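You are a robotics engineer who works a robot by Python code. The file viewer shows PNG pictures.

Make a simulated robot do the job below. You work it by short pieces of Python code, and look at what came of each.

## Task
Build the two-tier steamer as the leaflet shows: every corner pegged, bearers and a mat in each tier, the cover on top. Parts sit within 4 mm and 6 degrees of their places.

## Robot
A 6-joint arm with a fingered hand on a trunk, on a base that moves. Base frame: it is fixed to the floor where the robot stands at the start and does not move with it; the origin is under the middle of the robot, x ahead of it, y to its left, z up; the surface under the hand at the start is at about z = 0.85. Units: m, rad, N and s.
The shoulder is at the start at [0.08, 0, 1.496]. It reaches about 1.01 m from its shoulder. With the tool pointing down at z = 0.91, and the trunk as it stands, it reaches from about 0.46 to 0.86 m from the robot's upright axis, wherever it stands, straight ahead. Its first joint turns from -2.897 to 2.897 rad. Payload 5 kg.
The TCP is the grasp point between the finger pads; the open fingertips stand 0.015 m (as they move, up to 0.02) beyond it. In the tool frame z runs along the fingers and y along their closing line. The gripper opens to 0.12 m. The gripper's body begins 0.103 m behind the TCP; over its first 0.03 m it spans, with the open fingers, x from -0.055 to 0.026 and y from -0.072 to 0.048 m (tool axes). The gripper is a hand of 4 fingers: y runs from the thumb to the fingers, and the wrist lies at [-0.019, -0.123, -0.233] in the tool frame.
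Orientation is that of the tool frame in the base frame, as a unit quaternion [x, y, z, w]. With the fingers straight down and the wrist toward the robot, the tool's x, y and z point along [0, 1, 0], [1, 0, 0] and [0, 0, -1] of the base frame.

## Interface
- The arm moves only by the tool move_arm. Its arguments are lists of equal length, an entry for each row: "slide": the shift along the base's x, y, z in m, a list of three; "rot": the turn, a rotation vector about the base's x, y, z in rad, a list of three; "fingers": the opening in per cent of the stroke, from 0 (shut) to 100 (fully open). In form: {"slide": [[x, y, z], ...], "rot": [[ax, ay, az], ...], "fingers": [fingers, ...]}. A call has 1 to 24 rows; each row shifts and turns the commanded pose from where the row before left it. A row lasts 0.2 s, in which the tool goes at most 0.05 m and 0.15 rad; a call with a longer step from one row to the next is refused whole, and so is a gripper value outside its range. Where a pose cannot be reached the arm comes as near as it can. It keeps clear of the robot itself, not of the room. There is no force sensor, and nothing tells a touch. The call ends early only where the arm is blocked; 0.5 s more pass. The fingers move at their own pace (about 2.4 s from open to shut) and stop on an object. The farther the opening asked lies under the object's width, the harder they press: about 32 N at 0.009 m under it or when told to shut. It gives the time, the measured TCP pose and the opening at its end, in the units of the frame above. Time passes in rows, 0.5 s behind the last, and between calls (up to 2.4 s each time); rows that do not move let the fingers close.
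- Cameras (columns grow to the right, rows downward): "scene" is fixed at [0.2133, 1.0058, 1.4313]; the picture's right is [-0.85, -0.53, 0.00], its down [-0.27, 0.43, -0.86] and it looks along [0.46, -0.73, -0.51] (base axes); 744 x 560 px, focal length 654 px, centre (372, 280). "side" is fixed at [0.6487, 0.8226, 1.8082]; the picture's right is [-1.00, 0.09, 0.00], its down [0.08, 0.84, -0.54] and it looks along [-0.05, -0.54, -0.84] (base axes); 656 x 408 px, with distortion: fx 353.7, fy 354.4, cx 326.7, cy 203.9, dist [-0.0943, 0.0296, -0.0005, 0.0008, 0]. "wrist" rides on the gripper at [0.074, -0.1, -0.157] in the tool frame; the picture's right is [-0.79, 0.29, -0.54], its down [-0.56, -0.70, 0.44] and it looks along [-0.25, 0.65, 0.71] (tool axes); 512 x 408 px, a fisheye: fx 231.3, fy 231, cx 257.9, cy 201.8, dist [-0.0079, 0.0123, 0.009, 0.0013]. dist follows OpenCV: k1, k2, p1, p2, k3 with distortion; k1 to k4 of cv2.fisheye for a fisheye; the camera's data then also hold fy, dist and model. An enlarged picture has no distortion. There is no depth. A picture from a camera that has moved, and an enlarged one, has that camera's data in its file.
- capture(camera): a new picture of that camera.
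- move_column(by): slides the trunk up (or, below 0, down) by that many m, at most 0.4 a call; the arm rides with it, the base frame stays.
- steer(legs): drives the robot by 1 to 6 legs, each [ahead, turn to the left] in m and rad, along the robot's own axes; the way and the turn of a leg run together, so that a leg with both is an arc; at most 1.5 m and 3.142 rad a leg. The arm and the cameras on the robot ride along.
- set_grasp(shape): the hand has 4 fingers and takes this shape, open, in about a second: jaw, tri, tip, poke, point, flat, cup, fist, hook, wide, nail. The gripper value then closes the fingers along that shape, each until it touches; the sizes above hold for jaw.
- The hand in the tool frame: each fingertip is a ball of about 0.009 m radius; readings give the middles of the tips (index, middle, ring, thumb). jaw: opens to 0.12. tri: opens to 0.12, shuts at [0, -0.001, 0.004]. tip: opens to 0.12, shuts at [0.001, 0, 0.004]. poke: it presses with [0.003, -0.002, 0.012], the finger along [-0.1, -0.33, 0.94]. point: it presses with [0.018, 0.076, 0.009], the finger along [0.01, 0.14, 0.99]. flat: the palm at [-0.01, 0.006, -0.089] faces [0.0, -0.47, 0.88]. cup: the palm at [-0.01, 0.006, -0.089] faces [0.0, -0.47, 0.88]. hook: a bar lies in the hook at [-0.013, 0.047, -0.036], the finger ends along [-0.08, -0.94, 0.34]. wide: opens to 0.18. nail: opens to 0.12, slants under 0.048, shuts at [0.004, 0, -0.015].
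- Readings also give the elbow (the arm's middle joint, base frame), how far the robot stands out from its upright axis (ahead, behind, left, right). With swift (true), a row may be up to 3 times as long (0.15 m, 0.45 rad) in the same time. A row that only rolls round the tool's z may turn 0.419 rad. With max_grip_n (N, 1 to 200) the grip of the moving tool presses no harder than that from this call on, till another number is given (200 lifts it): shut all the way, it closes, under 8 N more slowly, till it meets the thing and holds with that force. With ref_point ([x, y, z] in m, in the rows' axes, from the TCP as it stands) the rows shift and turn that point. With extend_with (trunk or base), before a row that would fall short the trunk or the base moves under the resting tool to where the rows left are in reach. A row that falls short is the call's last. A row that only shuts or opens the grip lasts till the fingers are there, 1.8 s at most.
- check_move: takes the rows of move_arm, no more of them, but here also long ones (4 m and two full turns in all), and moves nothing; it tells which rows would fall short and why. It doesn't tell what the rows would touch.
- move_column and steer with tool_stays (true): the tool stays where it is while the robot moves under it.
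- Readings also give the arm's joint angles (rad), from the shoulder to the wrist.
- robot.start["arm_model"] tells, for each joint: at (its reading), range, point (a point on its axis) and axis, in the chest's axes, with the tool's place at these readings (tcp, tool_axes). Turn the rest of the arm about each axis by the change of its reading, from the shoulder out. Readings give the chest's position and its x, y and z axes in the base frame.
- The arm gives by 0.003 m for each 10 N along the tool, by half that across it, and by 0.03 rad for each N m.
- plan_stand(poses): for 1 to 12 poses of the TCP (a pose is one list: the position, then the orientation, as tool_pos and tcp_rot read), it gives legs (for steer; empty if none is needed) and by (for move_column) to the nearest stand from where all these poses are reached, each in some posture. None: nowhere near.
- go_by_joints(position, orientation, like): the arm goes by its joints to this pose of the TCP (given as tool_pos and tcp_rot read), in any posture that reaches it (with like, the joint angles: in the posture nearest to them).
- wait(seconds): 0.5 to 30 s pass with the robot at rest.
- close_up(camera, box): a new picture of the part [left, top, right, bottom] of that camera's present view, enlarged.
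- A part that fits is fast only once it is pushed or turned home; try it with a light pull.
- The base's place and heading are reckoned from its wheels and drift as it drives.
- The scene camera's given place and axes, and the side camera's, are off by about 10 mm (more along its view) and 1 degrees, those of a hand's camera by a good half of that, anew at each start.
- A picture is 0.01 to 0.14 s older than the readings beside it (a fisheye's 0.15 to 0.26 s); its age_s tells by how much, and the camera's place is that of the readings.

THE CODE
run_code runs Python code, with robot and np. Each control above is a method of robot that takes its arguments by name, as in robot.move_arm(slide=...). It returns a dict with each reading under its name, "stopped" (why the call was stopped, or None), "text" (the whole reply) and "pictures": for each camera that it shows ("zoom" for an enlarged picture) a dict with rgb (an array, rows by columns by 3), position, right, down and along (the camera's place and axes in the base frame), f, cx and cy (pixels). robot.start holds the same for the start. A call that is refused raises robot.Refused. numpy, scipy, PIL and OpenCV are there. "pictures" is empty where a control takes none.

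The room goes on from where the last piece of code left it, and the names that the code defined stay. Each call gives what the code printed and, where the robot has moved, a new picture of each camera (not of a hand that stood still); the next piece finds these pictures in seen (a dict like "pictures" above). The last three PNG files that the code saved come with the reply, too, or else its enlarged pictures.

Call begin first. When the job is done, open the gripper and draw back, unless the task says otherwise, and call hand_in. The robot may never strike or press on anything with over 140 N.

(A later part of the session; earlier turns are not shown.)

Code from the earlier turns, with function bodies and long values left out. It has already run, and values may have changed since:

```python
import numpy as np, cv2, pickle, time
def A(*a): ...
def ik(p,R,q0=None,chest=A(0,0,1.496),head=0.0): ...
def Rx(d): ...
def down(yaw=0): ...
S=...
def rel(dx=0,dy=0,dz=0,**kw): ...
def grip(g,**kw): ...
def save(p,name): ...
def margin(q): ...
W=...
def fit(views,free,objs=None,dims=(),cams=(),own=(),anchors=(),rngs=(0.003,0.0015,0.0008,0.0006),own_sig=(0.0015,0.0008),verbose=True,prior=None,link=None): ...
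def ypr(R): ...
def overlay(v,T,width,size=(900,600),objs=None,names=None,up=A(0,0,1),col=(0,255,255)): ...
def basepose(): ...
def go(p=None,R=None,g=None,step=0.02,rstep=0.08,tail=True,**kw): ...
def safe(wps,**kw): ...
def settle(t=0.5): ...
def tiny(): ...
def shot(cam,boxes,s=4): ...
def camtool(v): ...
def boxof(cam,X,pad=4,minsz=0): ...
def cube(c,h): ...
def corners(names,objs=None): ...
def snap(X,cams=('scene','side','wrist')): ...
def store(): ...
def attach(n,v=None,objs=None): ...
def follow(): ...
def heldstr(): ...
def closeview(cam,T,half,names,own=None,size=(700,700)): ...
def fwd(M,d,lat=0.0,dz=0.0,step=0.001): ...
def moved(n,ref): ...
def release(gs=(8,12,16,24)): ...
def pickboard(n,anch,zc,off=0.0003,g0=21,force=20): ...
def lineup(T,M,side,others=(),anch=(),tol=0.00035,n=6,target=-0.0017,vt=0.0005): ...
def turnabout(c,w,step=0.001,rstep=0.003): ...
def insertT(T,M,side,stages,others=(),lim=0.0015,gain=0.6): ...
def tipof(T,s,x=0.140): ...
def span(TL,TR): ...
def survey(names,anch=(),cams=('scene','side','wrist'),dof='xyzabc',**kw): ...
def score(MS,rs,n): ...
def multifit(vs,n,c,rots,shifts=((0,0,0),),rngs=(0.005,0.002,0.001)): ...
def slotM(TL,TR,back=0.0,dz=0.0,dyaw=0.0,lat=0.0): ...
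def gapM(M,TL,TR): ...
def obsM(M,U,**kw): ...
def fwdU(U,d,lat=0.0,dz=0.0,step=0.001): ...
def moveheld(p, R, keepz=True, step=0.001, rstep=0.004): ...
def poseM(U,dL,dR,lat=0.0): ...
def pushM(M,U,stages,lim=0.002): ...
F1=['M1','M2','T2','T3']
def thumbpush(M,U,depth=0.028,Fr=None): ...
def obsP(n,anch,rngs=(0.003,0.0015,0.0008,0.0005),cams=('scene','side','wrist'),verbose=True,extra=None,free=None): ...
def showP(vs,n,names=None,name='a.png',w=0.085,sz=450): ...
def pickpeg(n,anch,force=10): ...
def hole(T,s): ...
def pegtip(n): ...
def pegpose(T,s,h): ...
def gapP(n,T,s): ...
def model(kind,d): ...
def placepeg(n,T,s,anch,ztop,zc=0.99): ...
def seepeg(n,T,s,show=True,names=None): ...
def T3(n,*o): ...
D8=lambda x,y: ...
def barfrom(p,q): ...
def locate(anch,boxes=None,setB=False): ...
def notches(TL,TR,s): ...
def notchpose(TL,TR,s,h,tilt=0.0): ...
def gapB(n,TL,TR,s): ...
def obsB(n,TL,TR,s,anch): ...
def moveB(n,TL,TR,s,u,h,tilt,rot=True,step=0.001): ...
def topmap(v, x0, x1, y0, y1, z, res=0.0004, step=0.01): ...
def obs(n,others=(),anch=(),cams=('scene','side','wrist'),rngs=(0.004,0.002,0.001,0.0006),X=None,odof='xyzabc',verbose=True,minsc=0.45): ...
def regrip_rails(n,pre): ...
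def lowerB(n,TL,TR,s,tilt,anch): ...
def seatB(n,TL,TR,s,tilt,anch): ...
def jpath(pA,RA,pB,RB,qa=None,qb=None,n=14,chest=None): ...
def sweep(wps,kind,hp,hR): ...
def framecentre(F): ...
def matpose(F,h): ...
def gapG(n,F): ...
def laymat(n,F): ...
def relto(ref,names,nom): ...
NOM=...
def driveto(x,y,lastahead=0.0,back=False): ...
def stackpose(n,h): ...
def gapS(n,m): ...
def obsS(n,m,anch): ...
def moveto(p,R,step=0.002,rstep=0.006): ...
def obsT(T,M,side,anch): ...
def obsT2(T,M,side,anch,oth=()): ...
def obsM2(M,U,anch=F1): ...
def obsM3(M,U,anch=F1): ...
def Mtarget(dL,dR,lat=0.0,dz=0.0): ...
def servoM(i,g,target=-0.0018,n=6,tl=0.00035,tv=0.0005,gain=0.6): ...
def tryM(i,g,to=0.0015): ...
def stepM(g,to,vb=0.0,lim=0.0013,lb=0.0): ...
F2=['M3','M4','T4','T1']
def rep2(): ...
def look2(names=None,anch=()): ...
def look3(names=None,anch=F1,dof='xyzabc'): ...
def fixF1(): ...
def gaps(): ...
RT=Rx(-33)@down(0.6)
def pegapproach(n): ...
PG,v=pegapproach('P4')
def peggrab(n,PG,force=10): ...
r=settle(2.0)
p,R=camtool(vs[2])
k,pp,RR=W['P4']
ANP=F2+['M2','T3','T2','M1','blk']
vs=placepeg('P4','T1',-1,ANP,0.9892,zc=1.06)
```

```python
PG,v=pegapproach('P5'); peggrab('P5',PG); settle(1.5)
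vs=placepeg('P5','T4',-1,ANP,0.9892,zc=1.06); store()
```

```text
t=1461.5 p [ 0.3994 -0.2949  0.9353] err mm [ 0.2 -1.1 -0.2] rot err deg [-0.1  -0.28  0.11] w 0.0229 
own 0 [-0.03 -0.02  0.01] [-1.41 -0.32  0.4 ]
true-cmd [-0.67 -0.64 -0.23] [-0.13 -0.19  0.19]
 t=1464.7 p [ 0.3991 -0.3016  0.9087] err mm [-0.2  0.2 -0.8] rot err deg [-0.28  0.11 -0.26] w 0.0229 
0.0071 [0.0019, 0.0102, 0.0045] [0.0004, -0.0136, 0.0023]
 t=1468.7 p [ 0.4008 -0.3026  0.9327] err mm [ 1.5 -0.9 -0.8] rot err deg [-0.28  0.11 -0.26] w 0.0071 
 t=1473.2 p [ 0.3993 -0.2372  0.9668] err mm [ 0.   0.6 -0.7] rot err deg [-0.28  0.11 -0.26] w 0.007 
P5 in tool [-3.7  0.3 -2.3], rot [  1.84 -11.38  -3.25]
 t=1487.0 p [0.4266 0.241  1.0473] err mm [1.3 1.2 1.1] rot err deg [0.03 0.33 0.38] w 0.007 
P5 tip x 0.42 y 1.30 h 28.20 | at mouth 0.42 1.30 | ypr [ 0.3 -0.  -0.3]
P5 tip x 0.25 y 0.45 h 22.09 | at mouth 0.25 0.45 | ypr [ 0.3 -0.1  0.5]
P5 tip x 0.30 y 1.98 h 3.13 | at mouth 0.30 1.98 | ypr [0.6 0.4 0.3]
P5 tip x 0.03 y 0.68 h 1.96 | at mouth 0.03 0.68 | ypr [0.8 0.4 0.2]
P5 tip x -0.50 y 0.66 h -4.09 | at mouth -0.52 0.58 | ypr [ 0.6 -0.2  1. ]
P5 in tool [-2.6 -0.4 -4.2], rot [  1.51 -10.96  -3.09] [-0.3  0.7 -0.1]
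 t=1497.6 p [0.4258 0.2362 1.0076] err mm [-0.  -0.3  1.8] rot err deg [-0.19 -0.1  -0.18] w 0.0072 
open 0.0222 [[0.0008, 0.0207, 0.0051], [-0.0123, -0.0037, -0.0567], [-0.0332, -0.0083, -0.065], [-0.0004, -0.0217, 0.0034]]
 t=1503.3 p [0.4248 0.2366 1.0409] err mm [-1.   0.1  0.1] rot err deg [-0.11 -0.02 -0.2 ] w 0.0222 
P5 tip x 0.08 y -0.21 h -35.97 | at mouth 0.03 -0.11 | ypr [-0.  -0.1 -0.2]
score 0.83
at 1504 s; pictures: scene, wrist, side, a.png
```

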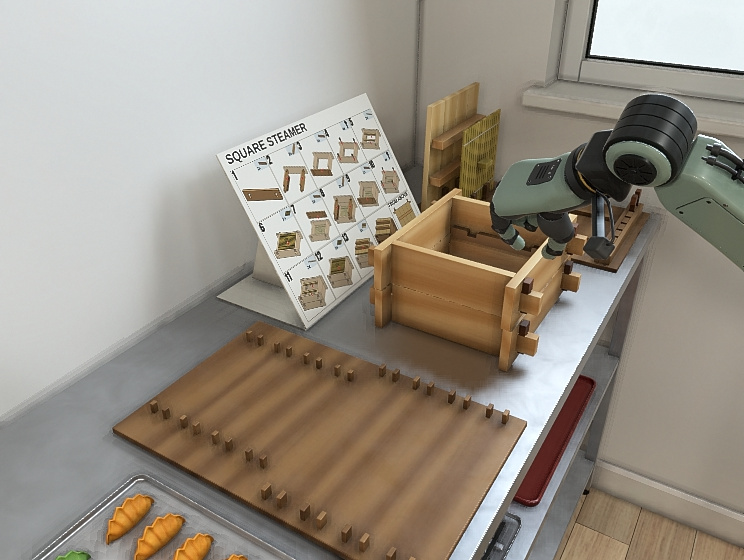

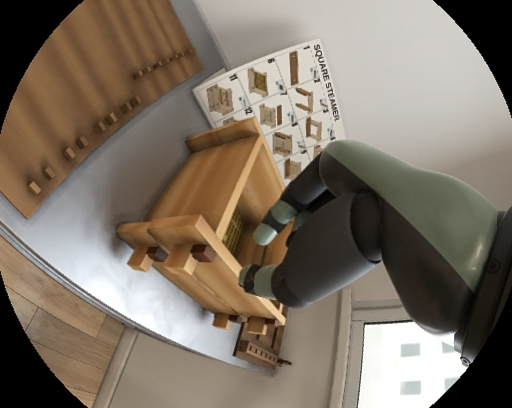

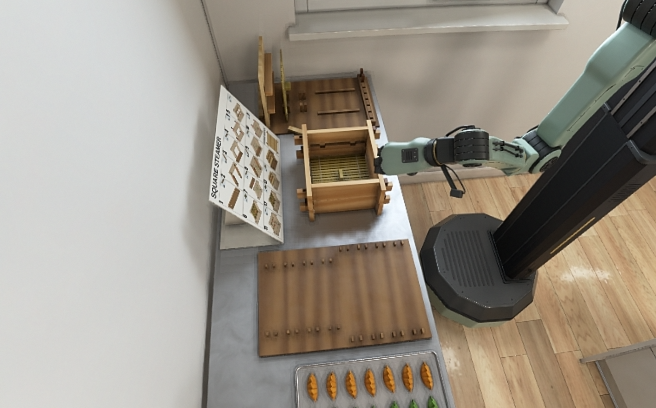

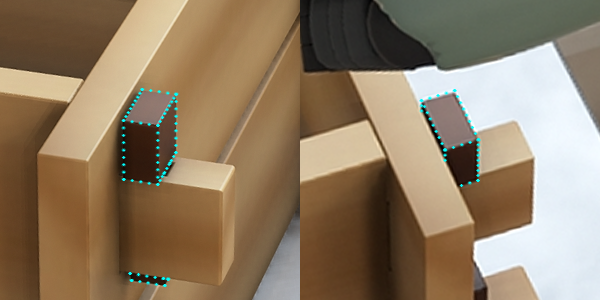

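```python
safe([((0.46,0.10,1.07),RT)]); look3(F2,F1,dof='xyc'); G=gaps()
assert max(G)<0.8
PG,v=pegapproach('P6'); peggrab('P6',PG); settle(1.5)
vs=placepeg('P6','T1',1,ANP,0.9892,zc=1.06); store()
```

```text
t=1507.1 p [0.4601 0.1015 1.0716] err mm [0.1 1.5 1.6] rot err deg [-0.21  0.3  -0.48] w 0.0222 
gaps farL 0.0 farR 0.4 nearL -0.1 nearR -0.4 | M3 ends 1.7 -0.1 lean 0.09 | M4 ends 2.5 1.0
 t=1515.6 p [ 0.3993 -0.3284  0.9354] err mm [-0.3  0.7 -0.1] rot err deg [-0.2   0.14 -0.43] w 0.0207 
own 0 [ 0.09 -0.04 -0.03] [ 0.6   1.03 -0.47]
true-cmd [1.54 2.85 0.53] [-0.26  0.21 -0.53]
 t=1518.8 p [ 0.3987 -0.3405  0.9115] err mm [-0.9 -3.4  2. ] rot err deg [-0.02 -0.21  0.09] w 0.0207 
0.0048 [0.0027, 0.011, 0.0054] [0.0007, -0.0123, 0.0031]
 t=1522.9 p [ 0.3982 -0.3402  0.9343] err mm [-1.4 -3.1  0.8] rot err deg [-0.1  -0.13  0.07] w 0.005 
 t=1527.3 p [ 0.3982 -0.2752  0.9689] err mm [-1.4 -2.1  1.4] rot err deg [-0.1  -0.13  0.07] w 0.005 
P6 in tool [ 0.8  0.2 -4.1], rot [  1.71 -10.6   -0.94]
 t=1539.6 p [0.6596 0.0238 1.0505] err mm [-1.6 -2.2  3. ] rot err deg [ 0.   -0.09  0.1 ] w 0.004 
P6 tip x -0.12 y -2.78 h 27.75 | at mouth -0.12 -2.78 | ypr [ 1.  -0.5 -1.5]
P6 tip x 0.03 y -1.01 h 21.35 | at mouth 0.03 -1.01 | ypr [ 0.4 -0.1 -0.3]
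P6 tip x 0.18 y -1.20 h 2.20 | at mouth 0.18 -1.20 | ypr [ 0.8 -0.6 -1.9]
P6 tip x -1.00 y 1.47 h 2.83 | at mouth -1.00 1.47 | ypr [ 0.3 -0.8 -1.4]
P6 tip x 0.72 y -1.04 h 2.06 | at mouth 0.72 -1.04 | ypr [ 0.2 -0.4 -0.6]
P6 tip x 1.19 y 0.20 h 1.68 | at mouth 1.19 0.20 | ypr [ 0.2 -0.4 -0.6]
P6 tip x 0.45 y -0.29 h 1.41 | at mouth 0.45 -0.29 | ypr [ 0.1 -0.5 -0.4]
P6 tip x 0.02 y -0.69 h -3.78 | at mouth -0.03 -0.65 | ypr [-0.3 -0.8 -0.6]
P6 in tool [ 0.4  0.1 -3. ], rot [  0.17 -12.7   -0.84] [-0.2 -0.4 -0.1]
 t=1554.2 p [0.6591 0.0255 1.006 ] err mm [-1.6 -2.2  0.2] rot err deg [ 0.   -0.1   0.03] w 0.0037 
open 0.0232 [[0.0006, 0.0206, 0.0056], [-0.0123, -0.0044, -0.0561], [-0.0327, -0.0083, -0.0662], [-0.0011, -0.0232, 0.0042]]
 t=1560.4 p [0.6603 0.0255 1.04  ] err mm [-0.4 -2.2 -0.8] rot err deg [ 0.   -0.1   0.03] w 0.0233 
P6 tip x -1.42 y 0.28 h -35.75 | at mouth -1.28 0.30 | ypr [-0.   0.2 -0. ]
score 0.59
at 1561 s; pictures: scene, wrist, side, a.png
```

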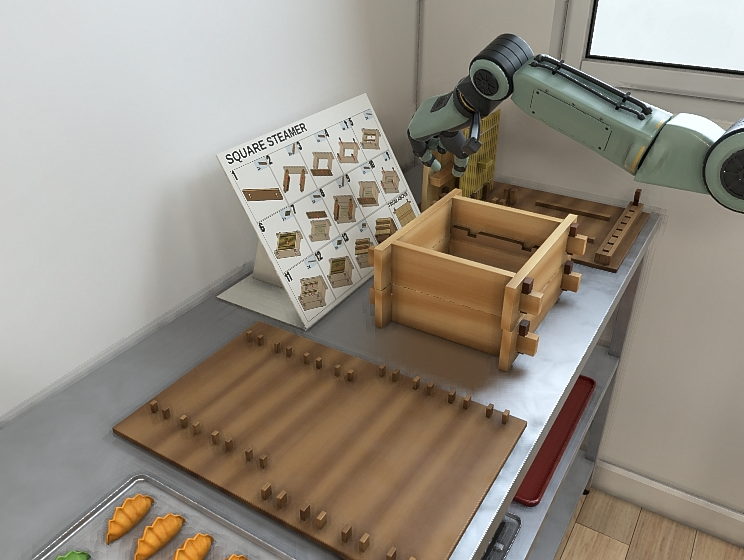

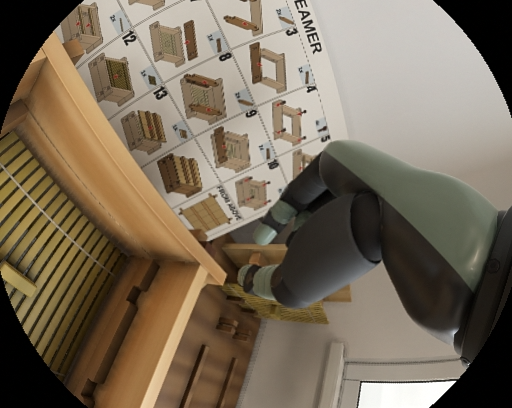

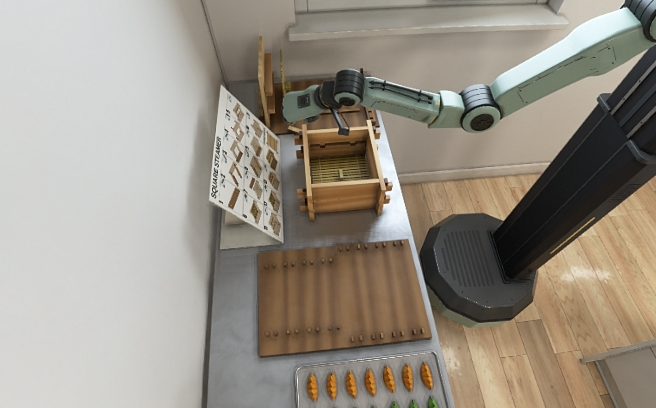

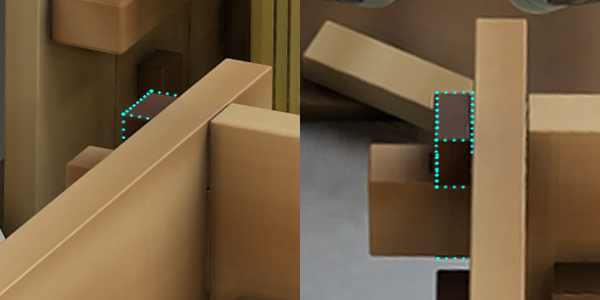

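```python
safe([((0.50,0.08,1.07),RT)]); look3(F2,F1,dof='xyc'); G=gaps(); relto('M1',F2,NOM)
PG,v=pegapproach('P7')
vv=shot('side',[[330,10,450,110]],4); 
save(overlay(v,W['P7'][1],0.2,(500,500),names=['P7','blk'])['rgb'],'a.png')
```

```text
t=1564.5 p [0.497  0.0776 1.0693] err mm [-3.  -2.4 -0.7] rot err deg [-0.02 -0.25 -0.06] w 0.0233 
gaps farL -0.1 farR 0.2 nearL -0.1 nearR -0.4 | M3 ends 1.7 -0.6 lean 0.09 | M4 ends 2.5 0.7
  M3 off [ 0.6 -0.2  0.1] yaw -0.48
  M4 off [ 0.8  0.3 -0.1] yaw -0.47
  T4 off [1.6 0.1 0. ] yaw -0.12
  T1 off [-0.5  0.1  0.1] yaw -0.05
 t=1573.3 p [ 0.3984 -0.3676  0.9342] err mm [-1.6 -3.1 -1.3] rot err deg [ 0.05 -0.02 -0.13] w 0.0207 
own 0 [-0.01  0.08  0.12] [-1.78  0.14  2.18]
true-cmd [-2.83 -2.75  0.34] [ 0.12 -0.03 -0.01]
at 1574 s; pictures: scene, wrist, side, a.png
```

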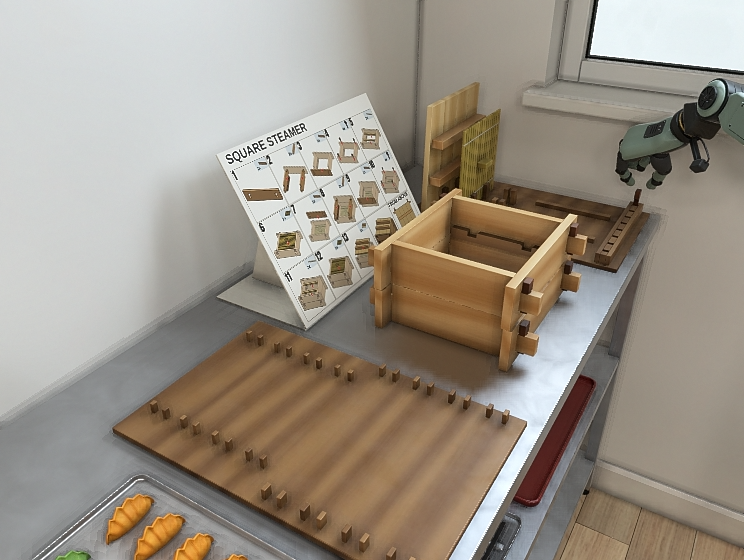

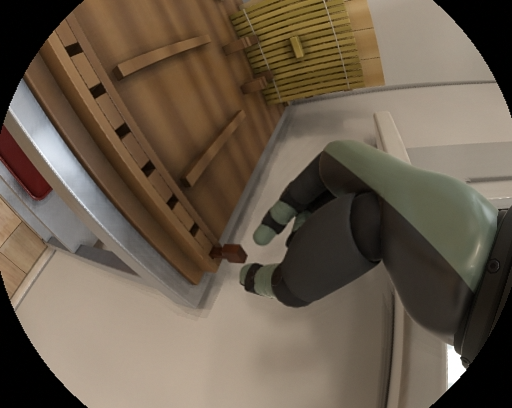

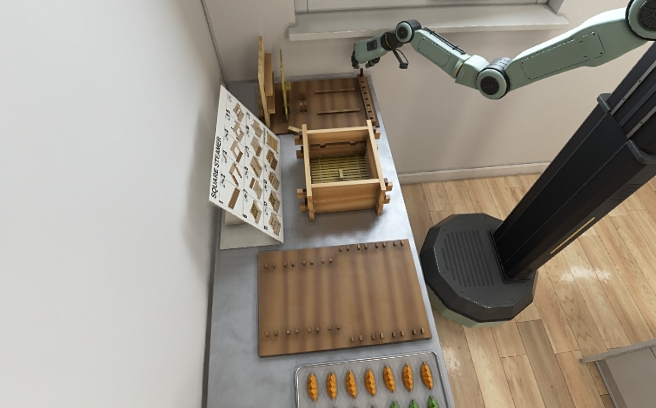

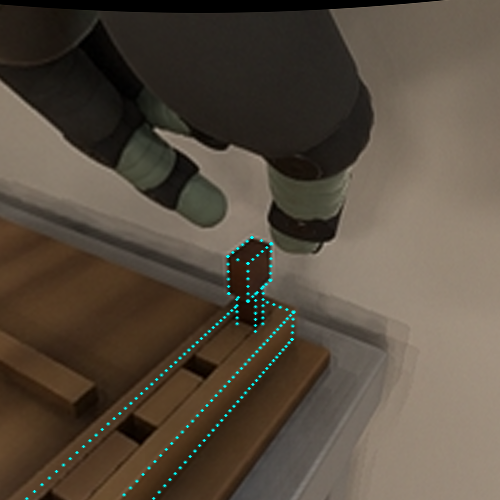

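```python
peggrab('P7',PG); settle(1.5)
vs=placepeg('P7','T4',1,ANP,0.9892,zc=1.06); store()
```

```text
t=1576.7 p [ 0.4022 -0.3725  0.9094] err mm [ 2.2  0.  -0.1] rot err deg [ 0.05 -0.02 -0.13] w 0.0207 
0.0048 [0.0023, 0.0094, 0.0053] [0.0002, -0.013, 0.0028]
 t=1580.6 p [ 0.4012 -0.3726  0.9319] err mm [ 1.2 -0.1 -1.6] rot err deg [ 0.05 -0.02 -0.13] w 0.0048 
 t=1585.2 p [ 0.4007 -0.3088  0.9667] err mm [ 0.7 -0.4 -0.8] rot err deg [ 0.05 -0.02 -0.13] w 0.0053 
P7 in tool [-2.2  1.  -7.3], rot [  4.09 -11.3   -4.08]
 t=1601.4 p [0.6604 0.2394 1.0444] err mm [-0.7  2.6  1.3] rot err deg [0.4  0.22 0.13] w 0.0045 
P7 tip x 0.14 y 2.17 h 25.89 | at mouth 0.14 2.17 | ypr [ 0.7 -0.1 -0.4]
P7 tip x 0.74 y 0.71 h 23.83 | at mouth 0.74 0.71 | ypr [ 0.8  0.2 -0.4]
P7 tip x 1.17 y 0.32 h 1.64 | at mouth 1.17 0.32 | ypr [1.1 1.4 1.4]
P7 tip x -1.40 y 3.96 h 3.71 | at mouth -1.40 3.96 | ypr [1.3 1.6 1.2]
P7 tip x 1.90 y -2.44 h -0.35 | at mouth 1.90 -2.45 | ypr [1.6 0.2 1.3]
P7 tip x -1.43 y 0.71 h 3.02 | at mouth -1.43 0.71 | ypr [1.6 0.2 1. ]
P7 tip x 1.43 y -0.65 h 1.69 | at mouth 1.43 -0.65 | ypr [ 1.5 -0.2  0.9]
Traceback (most recent call last):
  File "code176", line 2, in <module>
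    vs=placepeg('P7','T4',1,ANP,0.9892,zc=1.06); store()
  File "code71", line 16, in placepeg
    else: showP(vs,n,[n,T],w=0.08,sz=350); raise RuntimeError('not lined up')
                                           ^^^^^^^^^^^^^^^^^^^^^^^^^^^^^^^^^^
RuntimeError: not lined up
at 1612 s; pictures: scene, wrist, side, a.png
```

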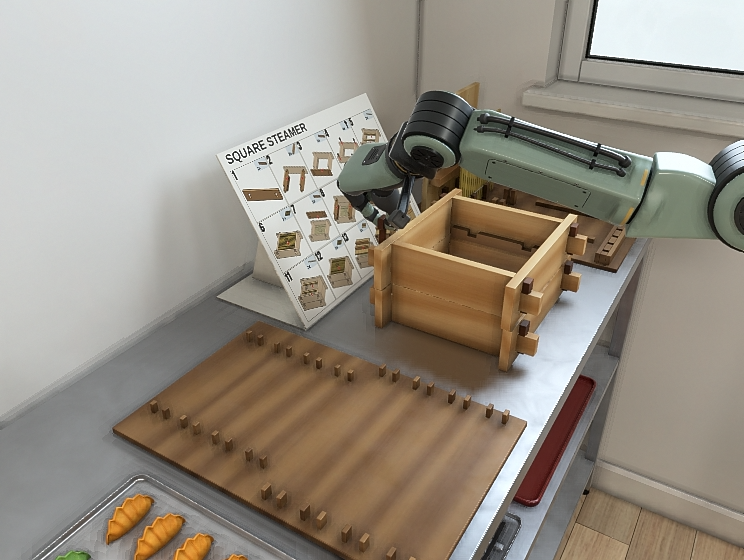

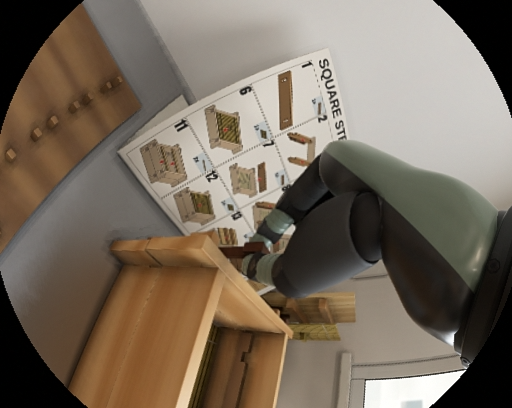

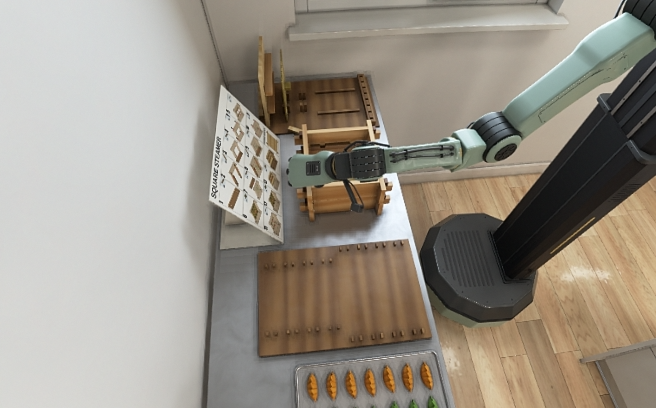

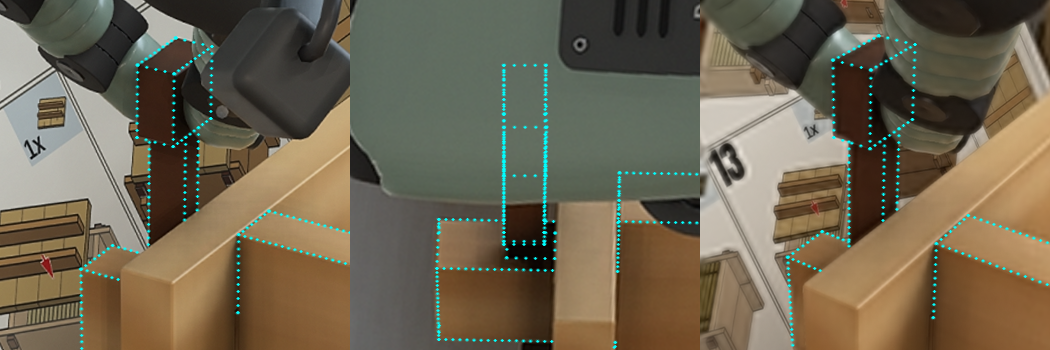

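```python
c,Rh=hole('T4',1); X=cube(c+A(0,0,0.005),(0.02,0.02,0.02))
settle(); vs_=[shot(k,[boxof(k,X,3,minsz=60)],6) for k in ('side','scene')]
follow(); gapP('P7','T4',1); print(heldstr())
ims=[]
for v in vs_:
    im=overlay(v,c+A(0,0,0.003),0.04,(500,500),names=[])['rgb'].astype(float); ims.append(np.clip(255*(im/255)**0.45,0,255).astype(np.uint8))
im=overlay(vs_[0],c+A(0,0,0.003),0.04,(500,500),names=['P7','T4'])['rgb'].astype(float); ims.append(np.clip(255*(im/255)**0.45,0,255).astype(np.uint8))
save(np.hstack(ims),'a.png')
```

```text
P7 tip x 0.15 y -1.39 h 1.76 | at mouth 0.15 -1.39 | ypr [ 1.5 -0.2  0.9]
P7 in tool [-2.3  2.3 -3.2], rot [  2.31 -10.69  -5.65]
at 1613 s; pictures: scene, wrist, side, a.png
```

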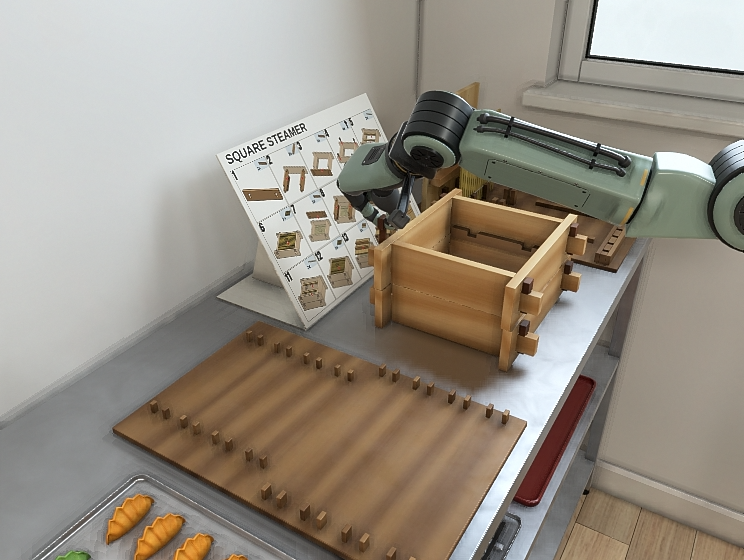

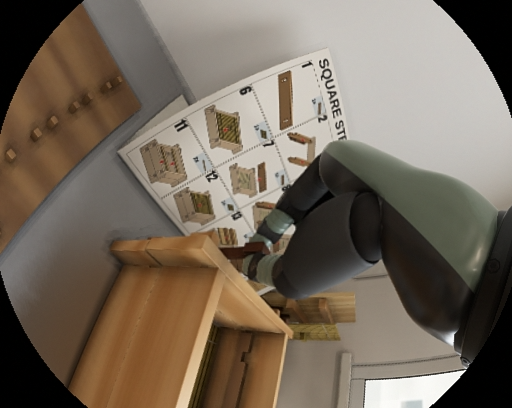

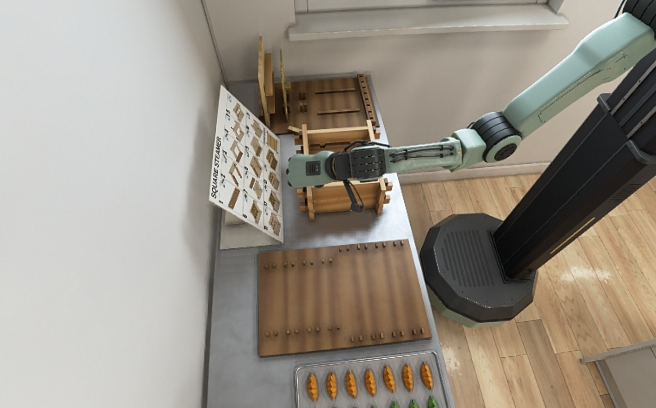

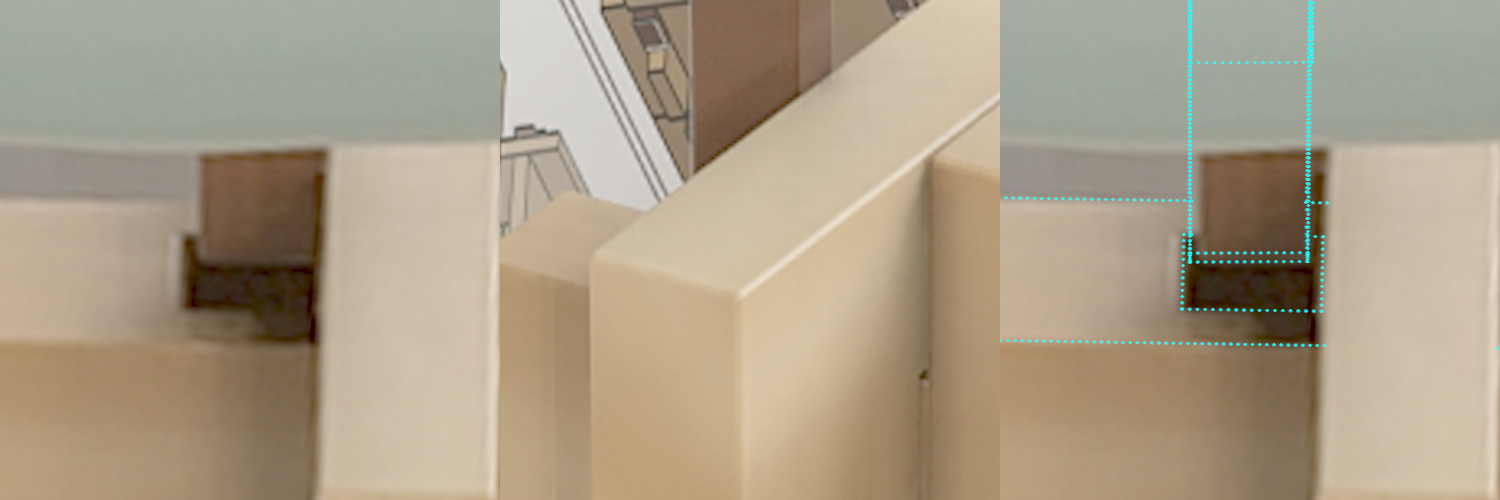

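```python
def tipview():
    settle(); v=shot('side',[boxof('side',X,3,minsz=60)],6); follow()
    a=overlay(v,c+A(0,0,0.003),0.04,(500,500),names=[])['rgb'].astype(float); b=overlay(v,c+A(0,0,0.003),0.04,(500,500),names=['P7','T4'])['rgb'].astype(float)
    return np.clip(255*(np.hstack([a,b])/255)**0.45,0,255).astype(np.uint8)
go(S.p+A(0.0002,0.0006,-0.005),step=0.001,tail=False)
im=tipview(); gapP('P7','T4',1)
vs=obsP('P7',ANP,extra=cube(c,0.02),verbose=False); gapP('P7','T4',1); print(heldstr(),np.round(S.dev[0]*1000,1))
save(im,'a.png')
```

```text
t=1614.3 p [0.6605 0.2378 1.0163] err mm [0.8 0.2 0.3] rot err deg [-0.04 -0.   -0.01] w 0.0037 
P7 tip x 0.35 y -0.80 h -3.24 | at mouth 0.34 -0.85 | ypr [ 1.5 -0.2  0.9]
P7 tip x -1.40 y 0.94 h -1.27 | at mouth -1.37 0.93 | ypr [1.3 1.1 0.4]
P7 in tool [-1.8  1.5 -5.1], rot [  3.45 -11.18  -6.36] [0.3 0.7 0.7]
at 1615 s; pictures: scene, wrist, side, a.png
```

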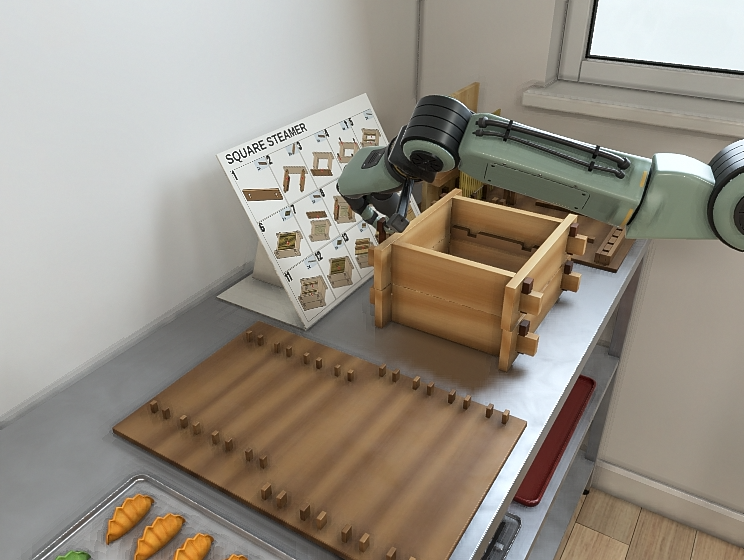

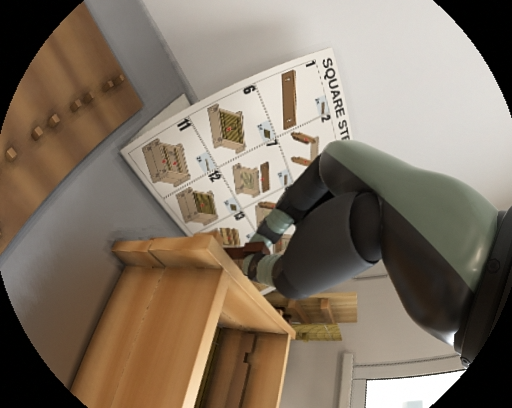

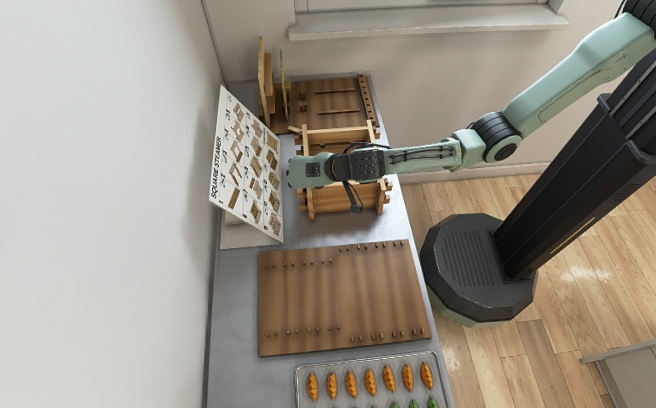

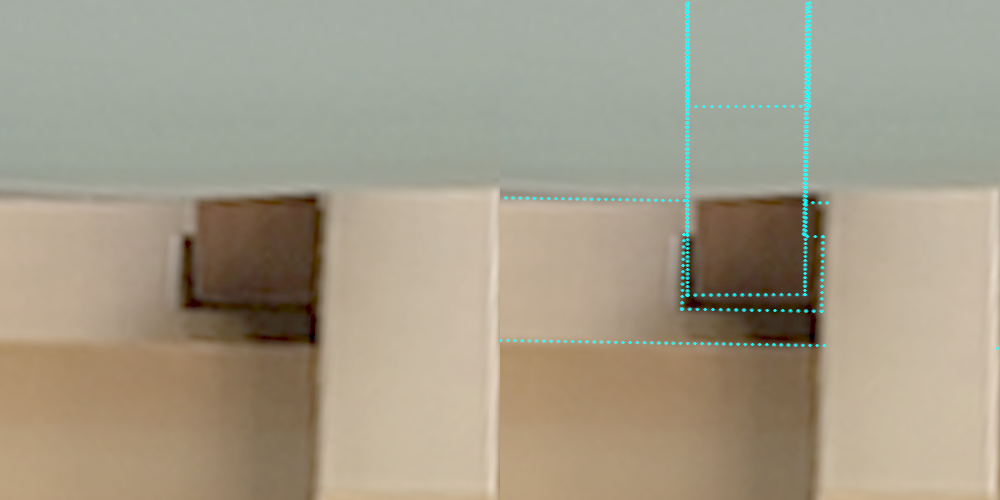

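```python
go(S.p+A(0.0003,0,-0.0100),step=0.001,tail=False)
vs=obsP('P7',ANP,extra=cube(c,0.02),verbose=False); t,e=gapP('P7','T4',1); print(heldstr(),np.round(S.dev[0]*1000,1))
if t[2]<-0.009 and abs(e[1])<4 and abs(e[2])<4:
    release((8,14,20)); rel(dz=0.035,step=0.004); safe([((0.56,0.16,1.07),RT)]); seepeg('P7','T4',1); store()
else: showP(vs,'P7',['P7','T4'],w=0.08,sz=350)
```

```text
t=1617.6 p [0.6601 0.2371 1.0067] err mm [ 0.1 -0.5  0.7] rot err deg [-0.04 -0.   -0.01] w 0.0034 
P7 tip x -0.87 y 0.87 h -11.61 | at mouth -0.77 0.72 | ypr [1.5 0.4 0.8]
P7 in tool [-1.7  1.7 -4.6], rot [  2.76 -10.82  -6.08] [-0.2  0.6  0.8]
open 0.0263 [[0.0009, 0.0212, 0.0052], [-0.0114, -0.0037, -0.0564], [-0.0332, -0.0089, -0.0665], [-0.0003, -0.025, 0.0033]]
 t=1624.3 p [0.6611 0.2376 1.0415] err mm [ 1.1 -0.   0.5] rot err deg [-0.12  0.08 -0.04] w 0.023 
 t=1627.3 p [0.559  0.1587 1.0703] err mm [-1.  -1.3  0.3] rot err deg [ 0.23 -0.15 -0.01] w 0.023 
P7 tip x -1.37 y 1.01 h -34.70 | at mouth -1.31 1.08 | ypr [-0.   0.1 -0.1]
score 0.57
at 1628 s; pictures: scene, wrist, side, a.png
```

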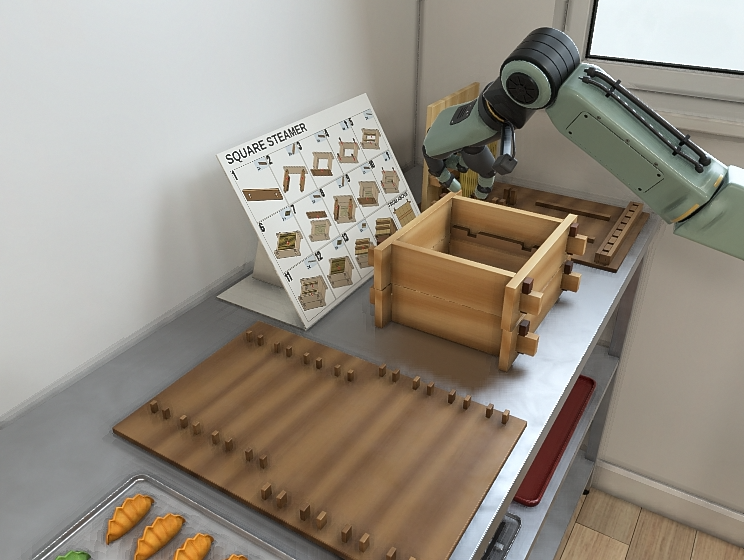

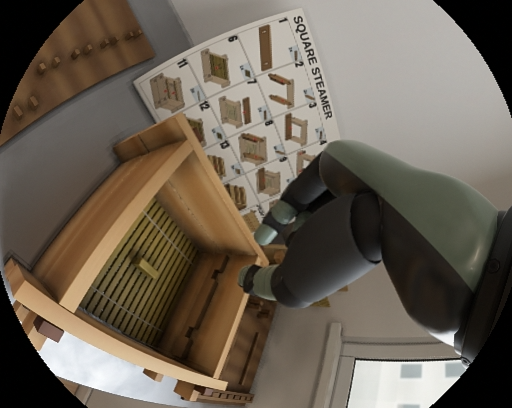

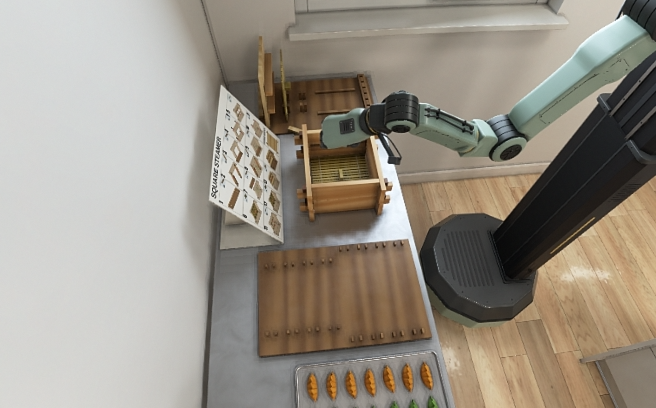

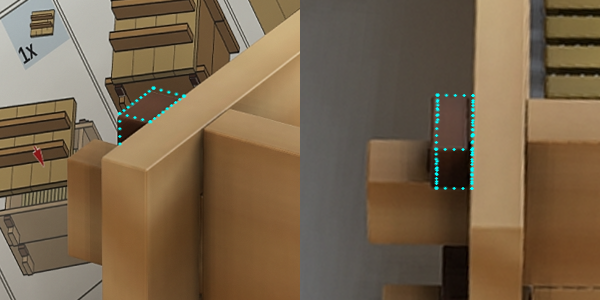

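```python
W['P7']=['P',*pegpose('T4',1,-0.036)]; W['P6']=['P',*pegpose('T1',1,-0.036)]
safe([((0.55,-0.06,1.08),Rx(-15)@down(0))])
vs=snap(cube(A(0.70,-0.22,0.93),(0.18,0.19,0.12)),('scene','side','wrist'))
fit([vs[2]],{},anchors=['G2','C','blk','T1','M3','M4'],own=[0],own_sig=(0.004,0.003),verbose=False)
save(overlay(vs[0],A(0.72,-0.24,0.95),0.42,(800,700),names=[])['rgb'],'a.png')
save(overlay(vs[1],A(0.68,-0.22,0.90),0.46,(800,700),names=['B1','B3'])['rgb'],'b.png')
save(overlay(vs[2],A(0.70,-0.24,0.92),0.45,(800,700),names=['B1'])['rgb'],'c.png')
```

```text
t=1631.8 p [ 0.5497 -0.0615  1.0783] err mm [-0.3 -1.5 -1.7] rot err deg [-0.03  0.3   0.07] w 0.023 
at 1632 s; pictures: scene, wrist, side, a.png, b.png, c.png
```

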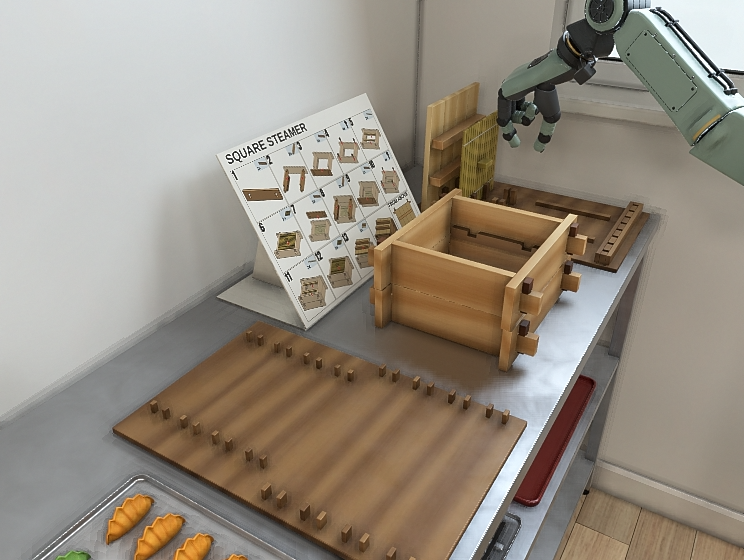

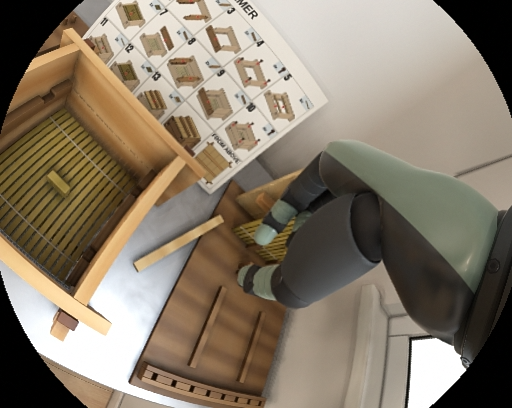

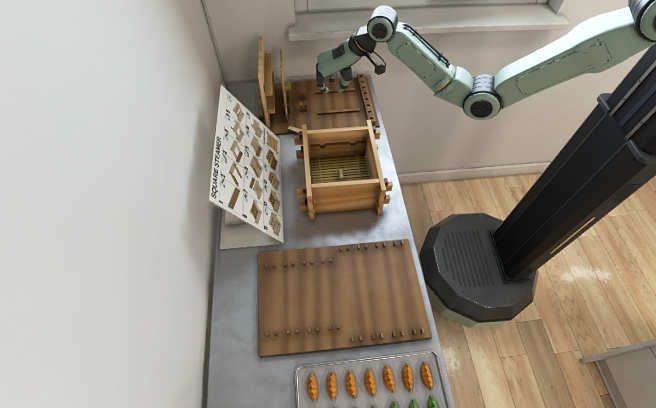

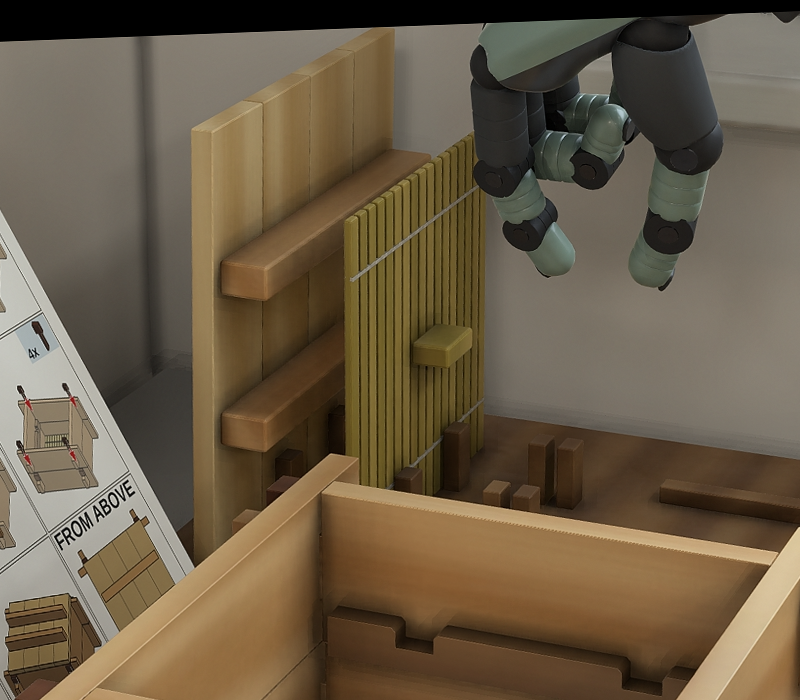

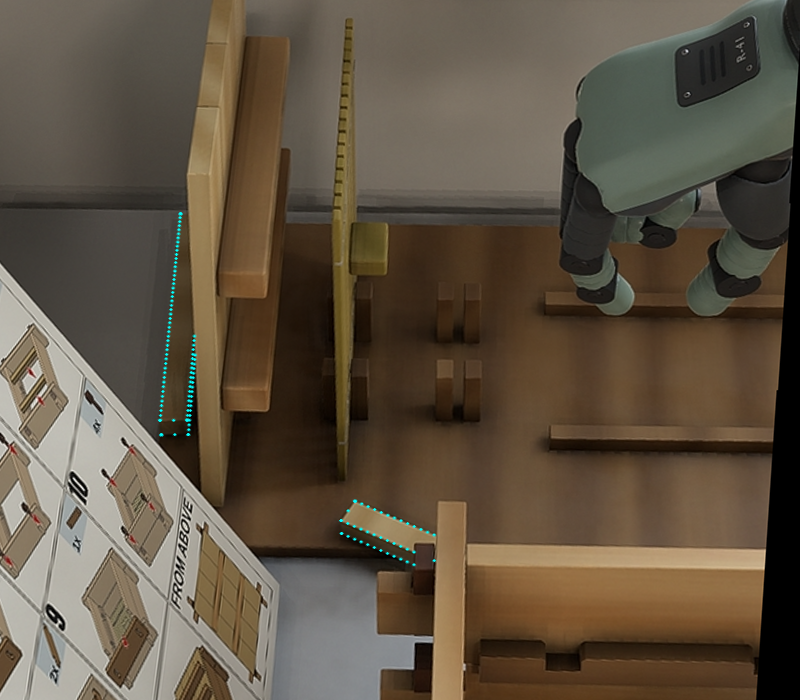

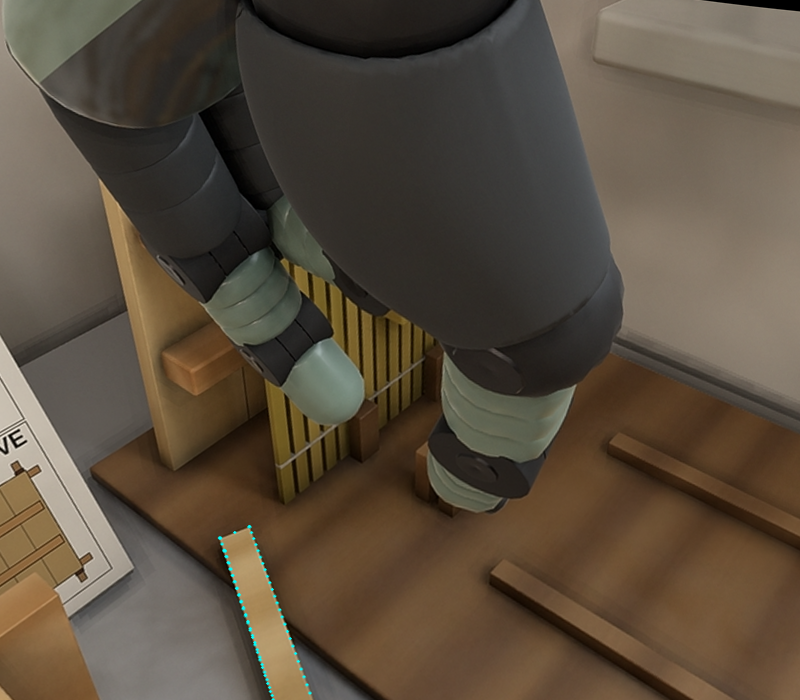

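```python
def bright(im,g=0.5): return np.clip(255*(im.astype(float)/255)**g,0,255).astype(np.uint8)
Xb=cube(A(0.81,-0.27,0.87),(0.05,0.14,0.03))
v1=shot('side',[boxof('side',Xb,3,minsz=60)],6); v0=shot('scene',[boxof('scene',Xb,3,minsz=60)],6)
save(np.hstack([bright(overlay(v1,A(0.81,-0.27,0.87),0.2,(600,800),names=[])['rgb']),bright(overlay(v0,A(0.81,-0.25,0.87),0.2,(600,800),names=[])['rgb'])]),'a.png')
```

```text
at 1632 s; pictures: a.png
```

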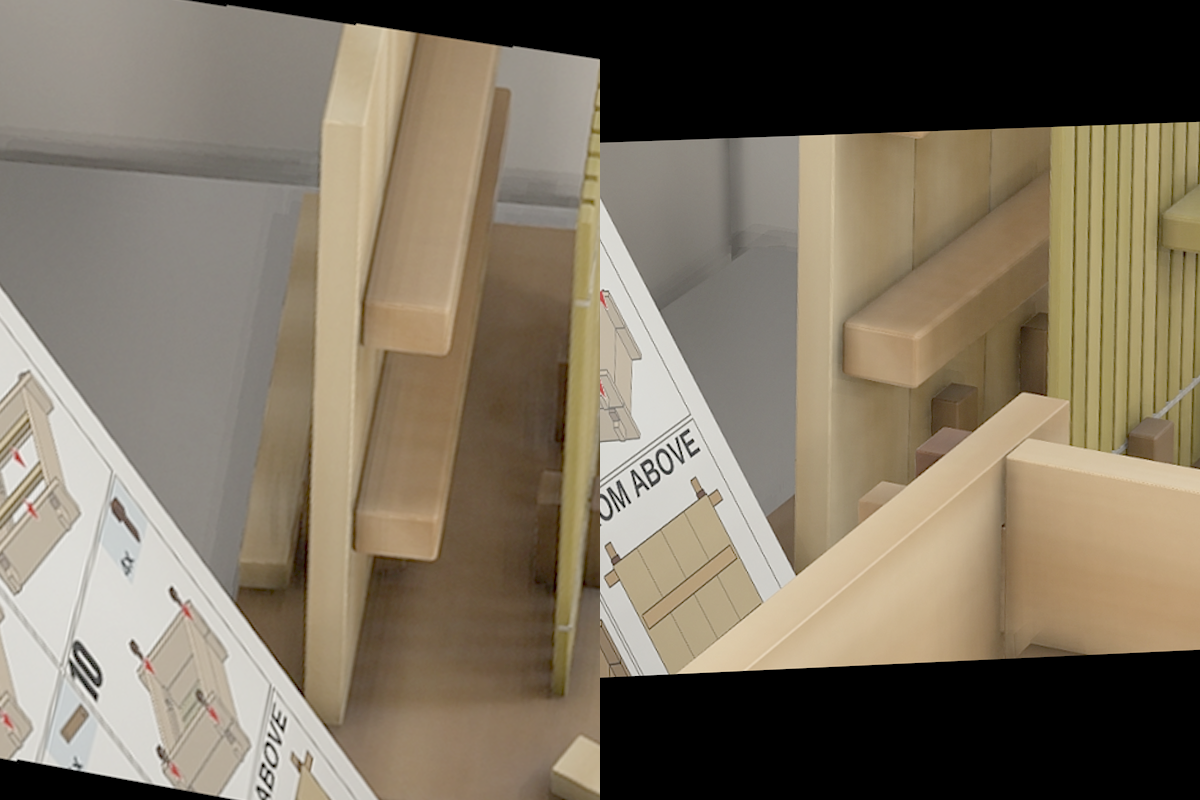

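```python
vs=snap(corners(['B1']),('scene','side','wrist')); fit(vs,{'B1':'xyzabc'},anchors=['G2','blk','T1','M3','M4','T3','M2','M1'],own=[2],own_sig=(0.004,0.003),rngs=(0.003,0.0015,0.0008))
k,p,R=W['B1']; ax=R[:,0]; up=R[:,2]*np.sign(R[2,2]); print(ax,up)
# tool: x along the bearer, z down its up axis
def toolB(n,sgn=1):
    k,p,R=W[n]; up=R[:,2]*np.sign(R[2,2]); x=R[:,0]*sgn; z=-up; return np.c_[x,np.cross(z,x),z]
RG=toolB('B1'); print(ypr(RG),RG)
c,h=basepose()
for zc in (1.25,1.33,1.40,1.47):
    for P in (p+A(0,0,0.004),p+A(0,0,0.09),A(0.55,-0.1,1.06)):
        q,e=ik(P,RG,A(*S.last['joint angles']),A(c[0],c[1],zc),h); print(zc,np.round(P,3),np.round(q,2),'%.4f %.2f'%(e,margin(q)))
```

```text
B1 p(mm) [618.7 -72.3 862.9] ypr [153.48   2.65   4.79] | si:23/23 wr:83/84 | sd [0.3 0.3 0.8 7.2 7.6 3.2]
own 2 [ 0.04 -0.    0.07] [ 0.63  0.27 -0.23]
[-0.8938  0.446  -0.0461] [-0.0039  0.0952  0.9955]
[ 153.4811    2.6451 -175.2133] [[-0.8938  0.4484  0.0039]
 [ 0.446   0.8899 -0.0952]
 [-0.0461 -0.0834 -0.9955]]
1.25 [ 0.619 -0.072  0.867] [ 0.46  1.29  0.    0.21  0.56 -1.45 -1.68] 0.0202 0.17
1.25 [ 0.619 -0.072  0.953] [ 0.47  1.4   0.    0.21  0.56 -1.57 -1.62] 0.0120 0.17
1.25 [ 0.55 -0.1   1.06] [ 0.55  1.3   0.    0.76  0.63 -2.01 -1.42] 0.0000 0.00
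1.33 [ 0.619 -0.072  0.867] [ 0.46  1.19  0.    0.21  0.57 -1.34 -1.74] 0.0343 0.17
1.33 [ 0.619 -0.072  0.953] [ 0.46  1.3   0.    0.21  0.56 -1.46 -1.67] 0.0194 0.17
1.33 [ 0.55 -0.1   1.06] [ 0.55  1.18  0.    0.77  0.6  -1.92 -1.49] 0.0000 0.09
1.4 [ 0.619 -0.072  0.867] [ 0.46  1.1   0.    0.21  0.58 -1.23 -1.79] 0.0518 0.17
1.4 [ 0.619 -0.072  0.953] [ 0.46  1.21  0.    0.21  0.57 -1.36 -1.73] 0.0310 0.17
1.4 [ 0.55 -0.1   1.06] [ 0.55  1.11  0.    0.71  0.58 -1.81 -1.56] 0.0000 0.19
1.47 [ 0.619 -0.072  0.867] [ 0.46  1.02  0.    0.21  0.6  -1.11 -1.84] 0.0740 0.17
1.47 [ 0.619 -0.072  0.953] [ 0.46  1.12  0.    0.21  0.58 -1.25 -1.78] 0.0474 0.17
1.47 [ 0.55 -0.1   1.06] [ 0.55  1.09  0.    0.55  0.57 -1.66 -1.66] 0.0000 0.35
at 1633 s; pictures: scene, wrist, side, 3995_zoom.png, 3996_zoom.png, 3997_zoom.png
```

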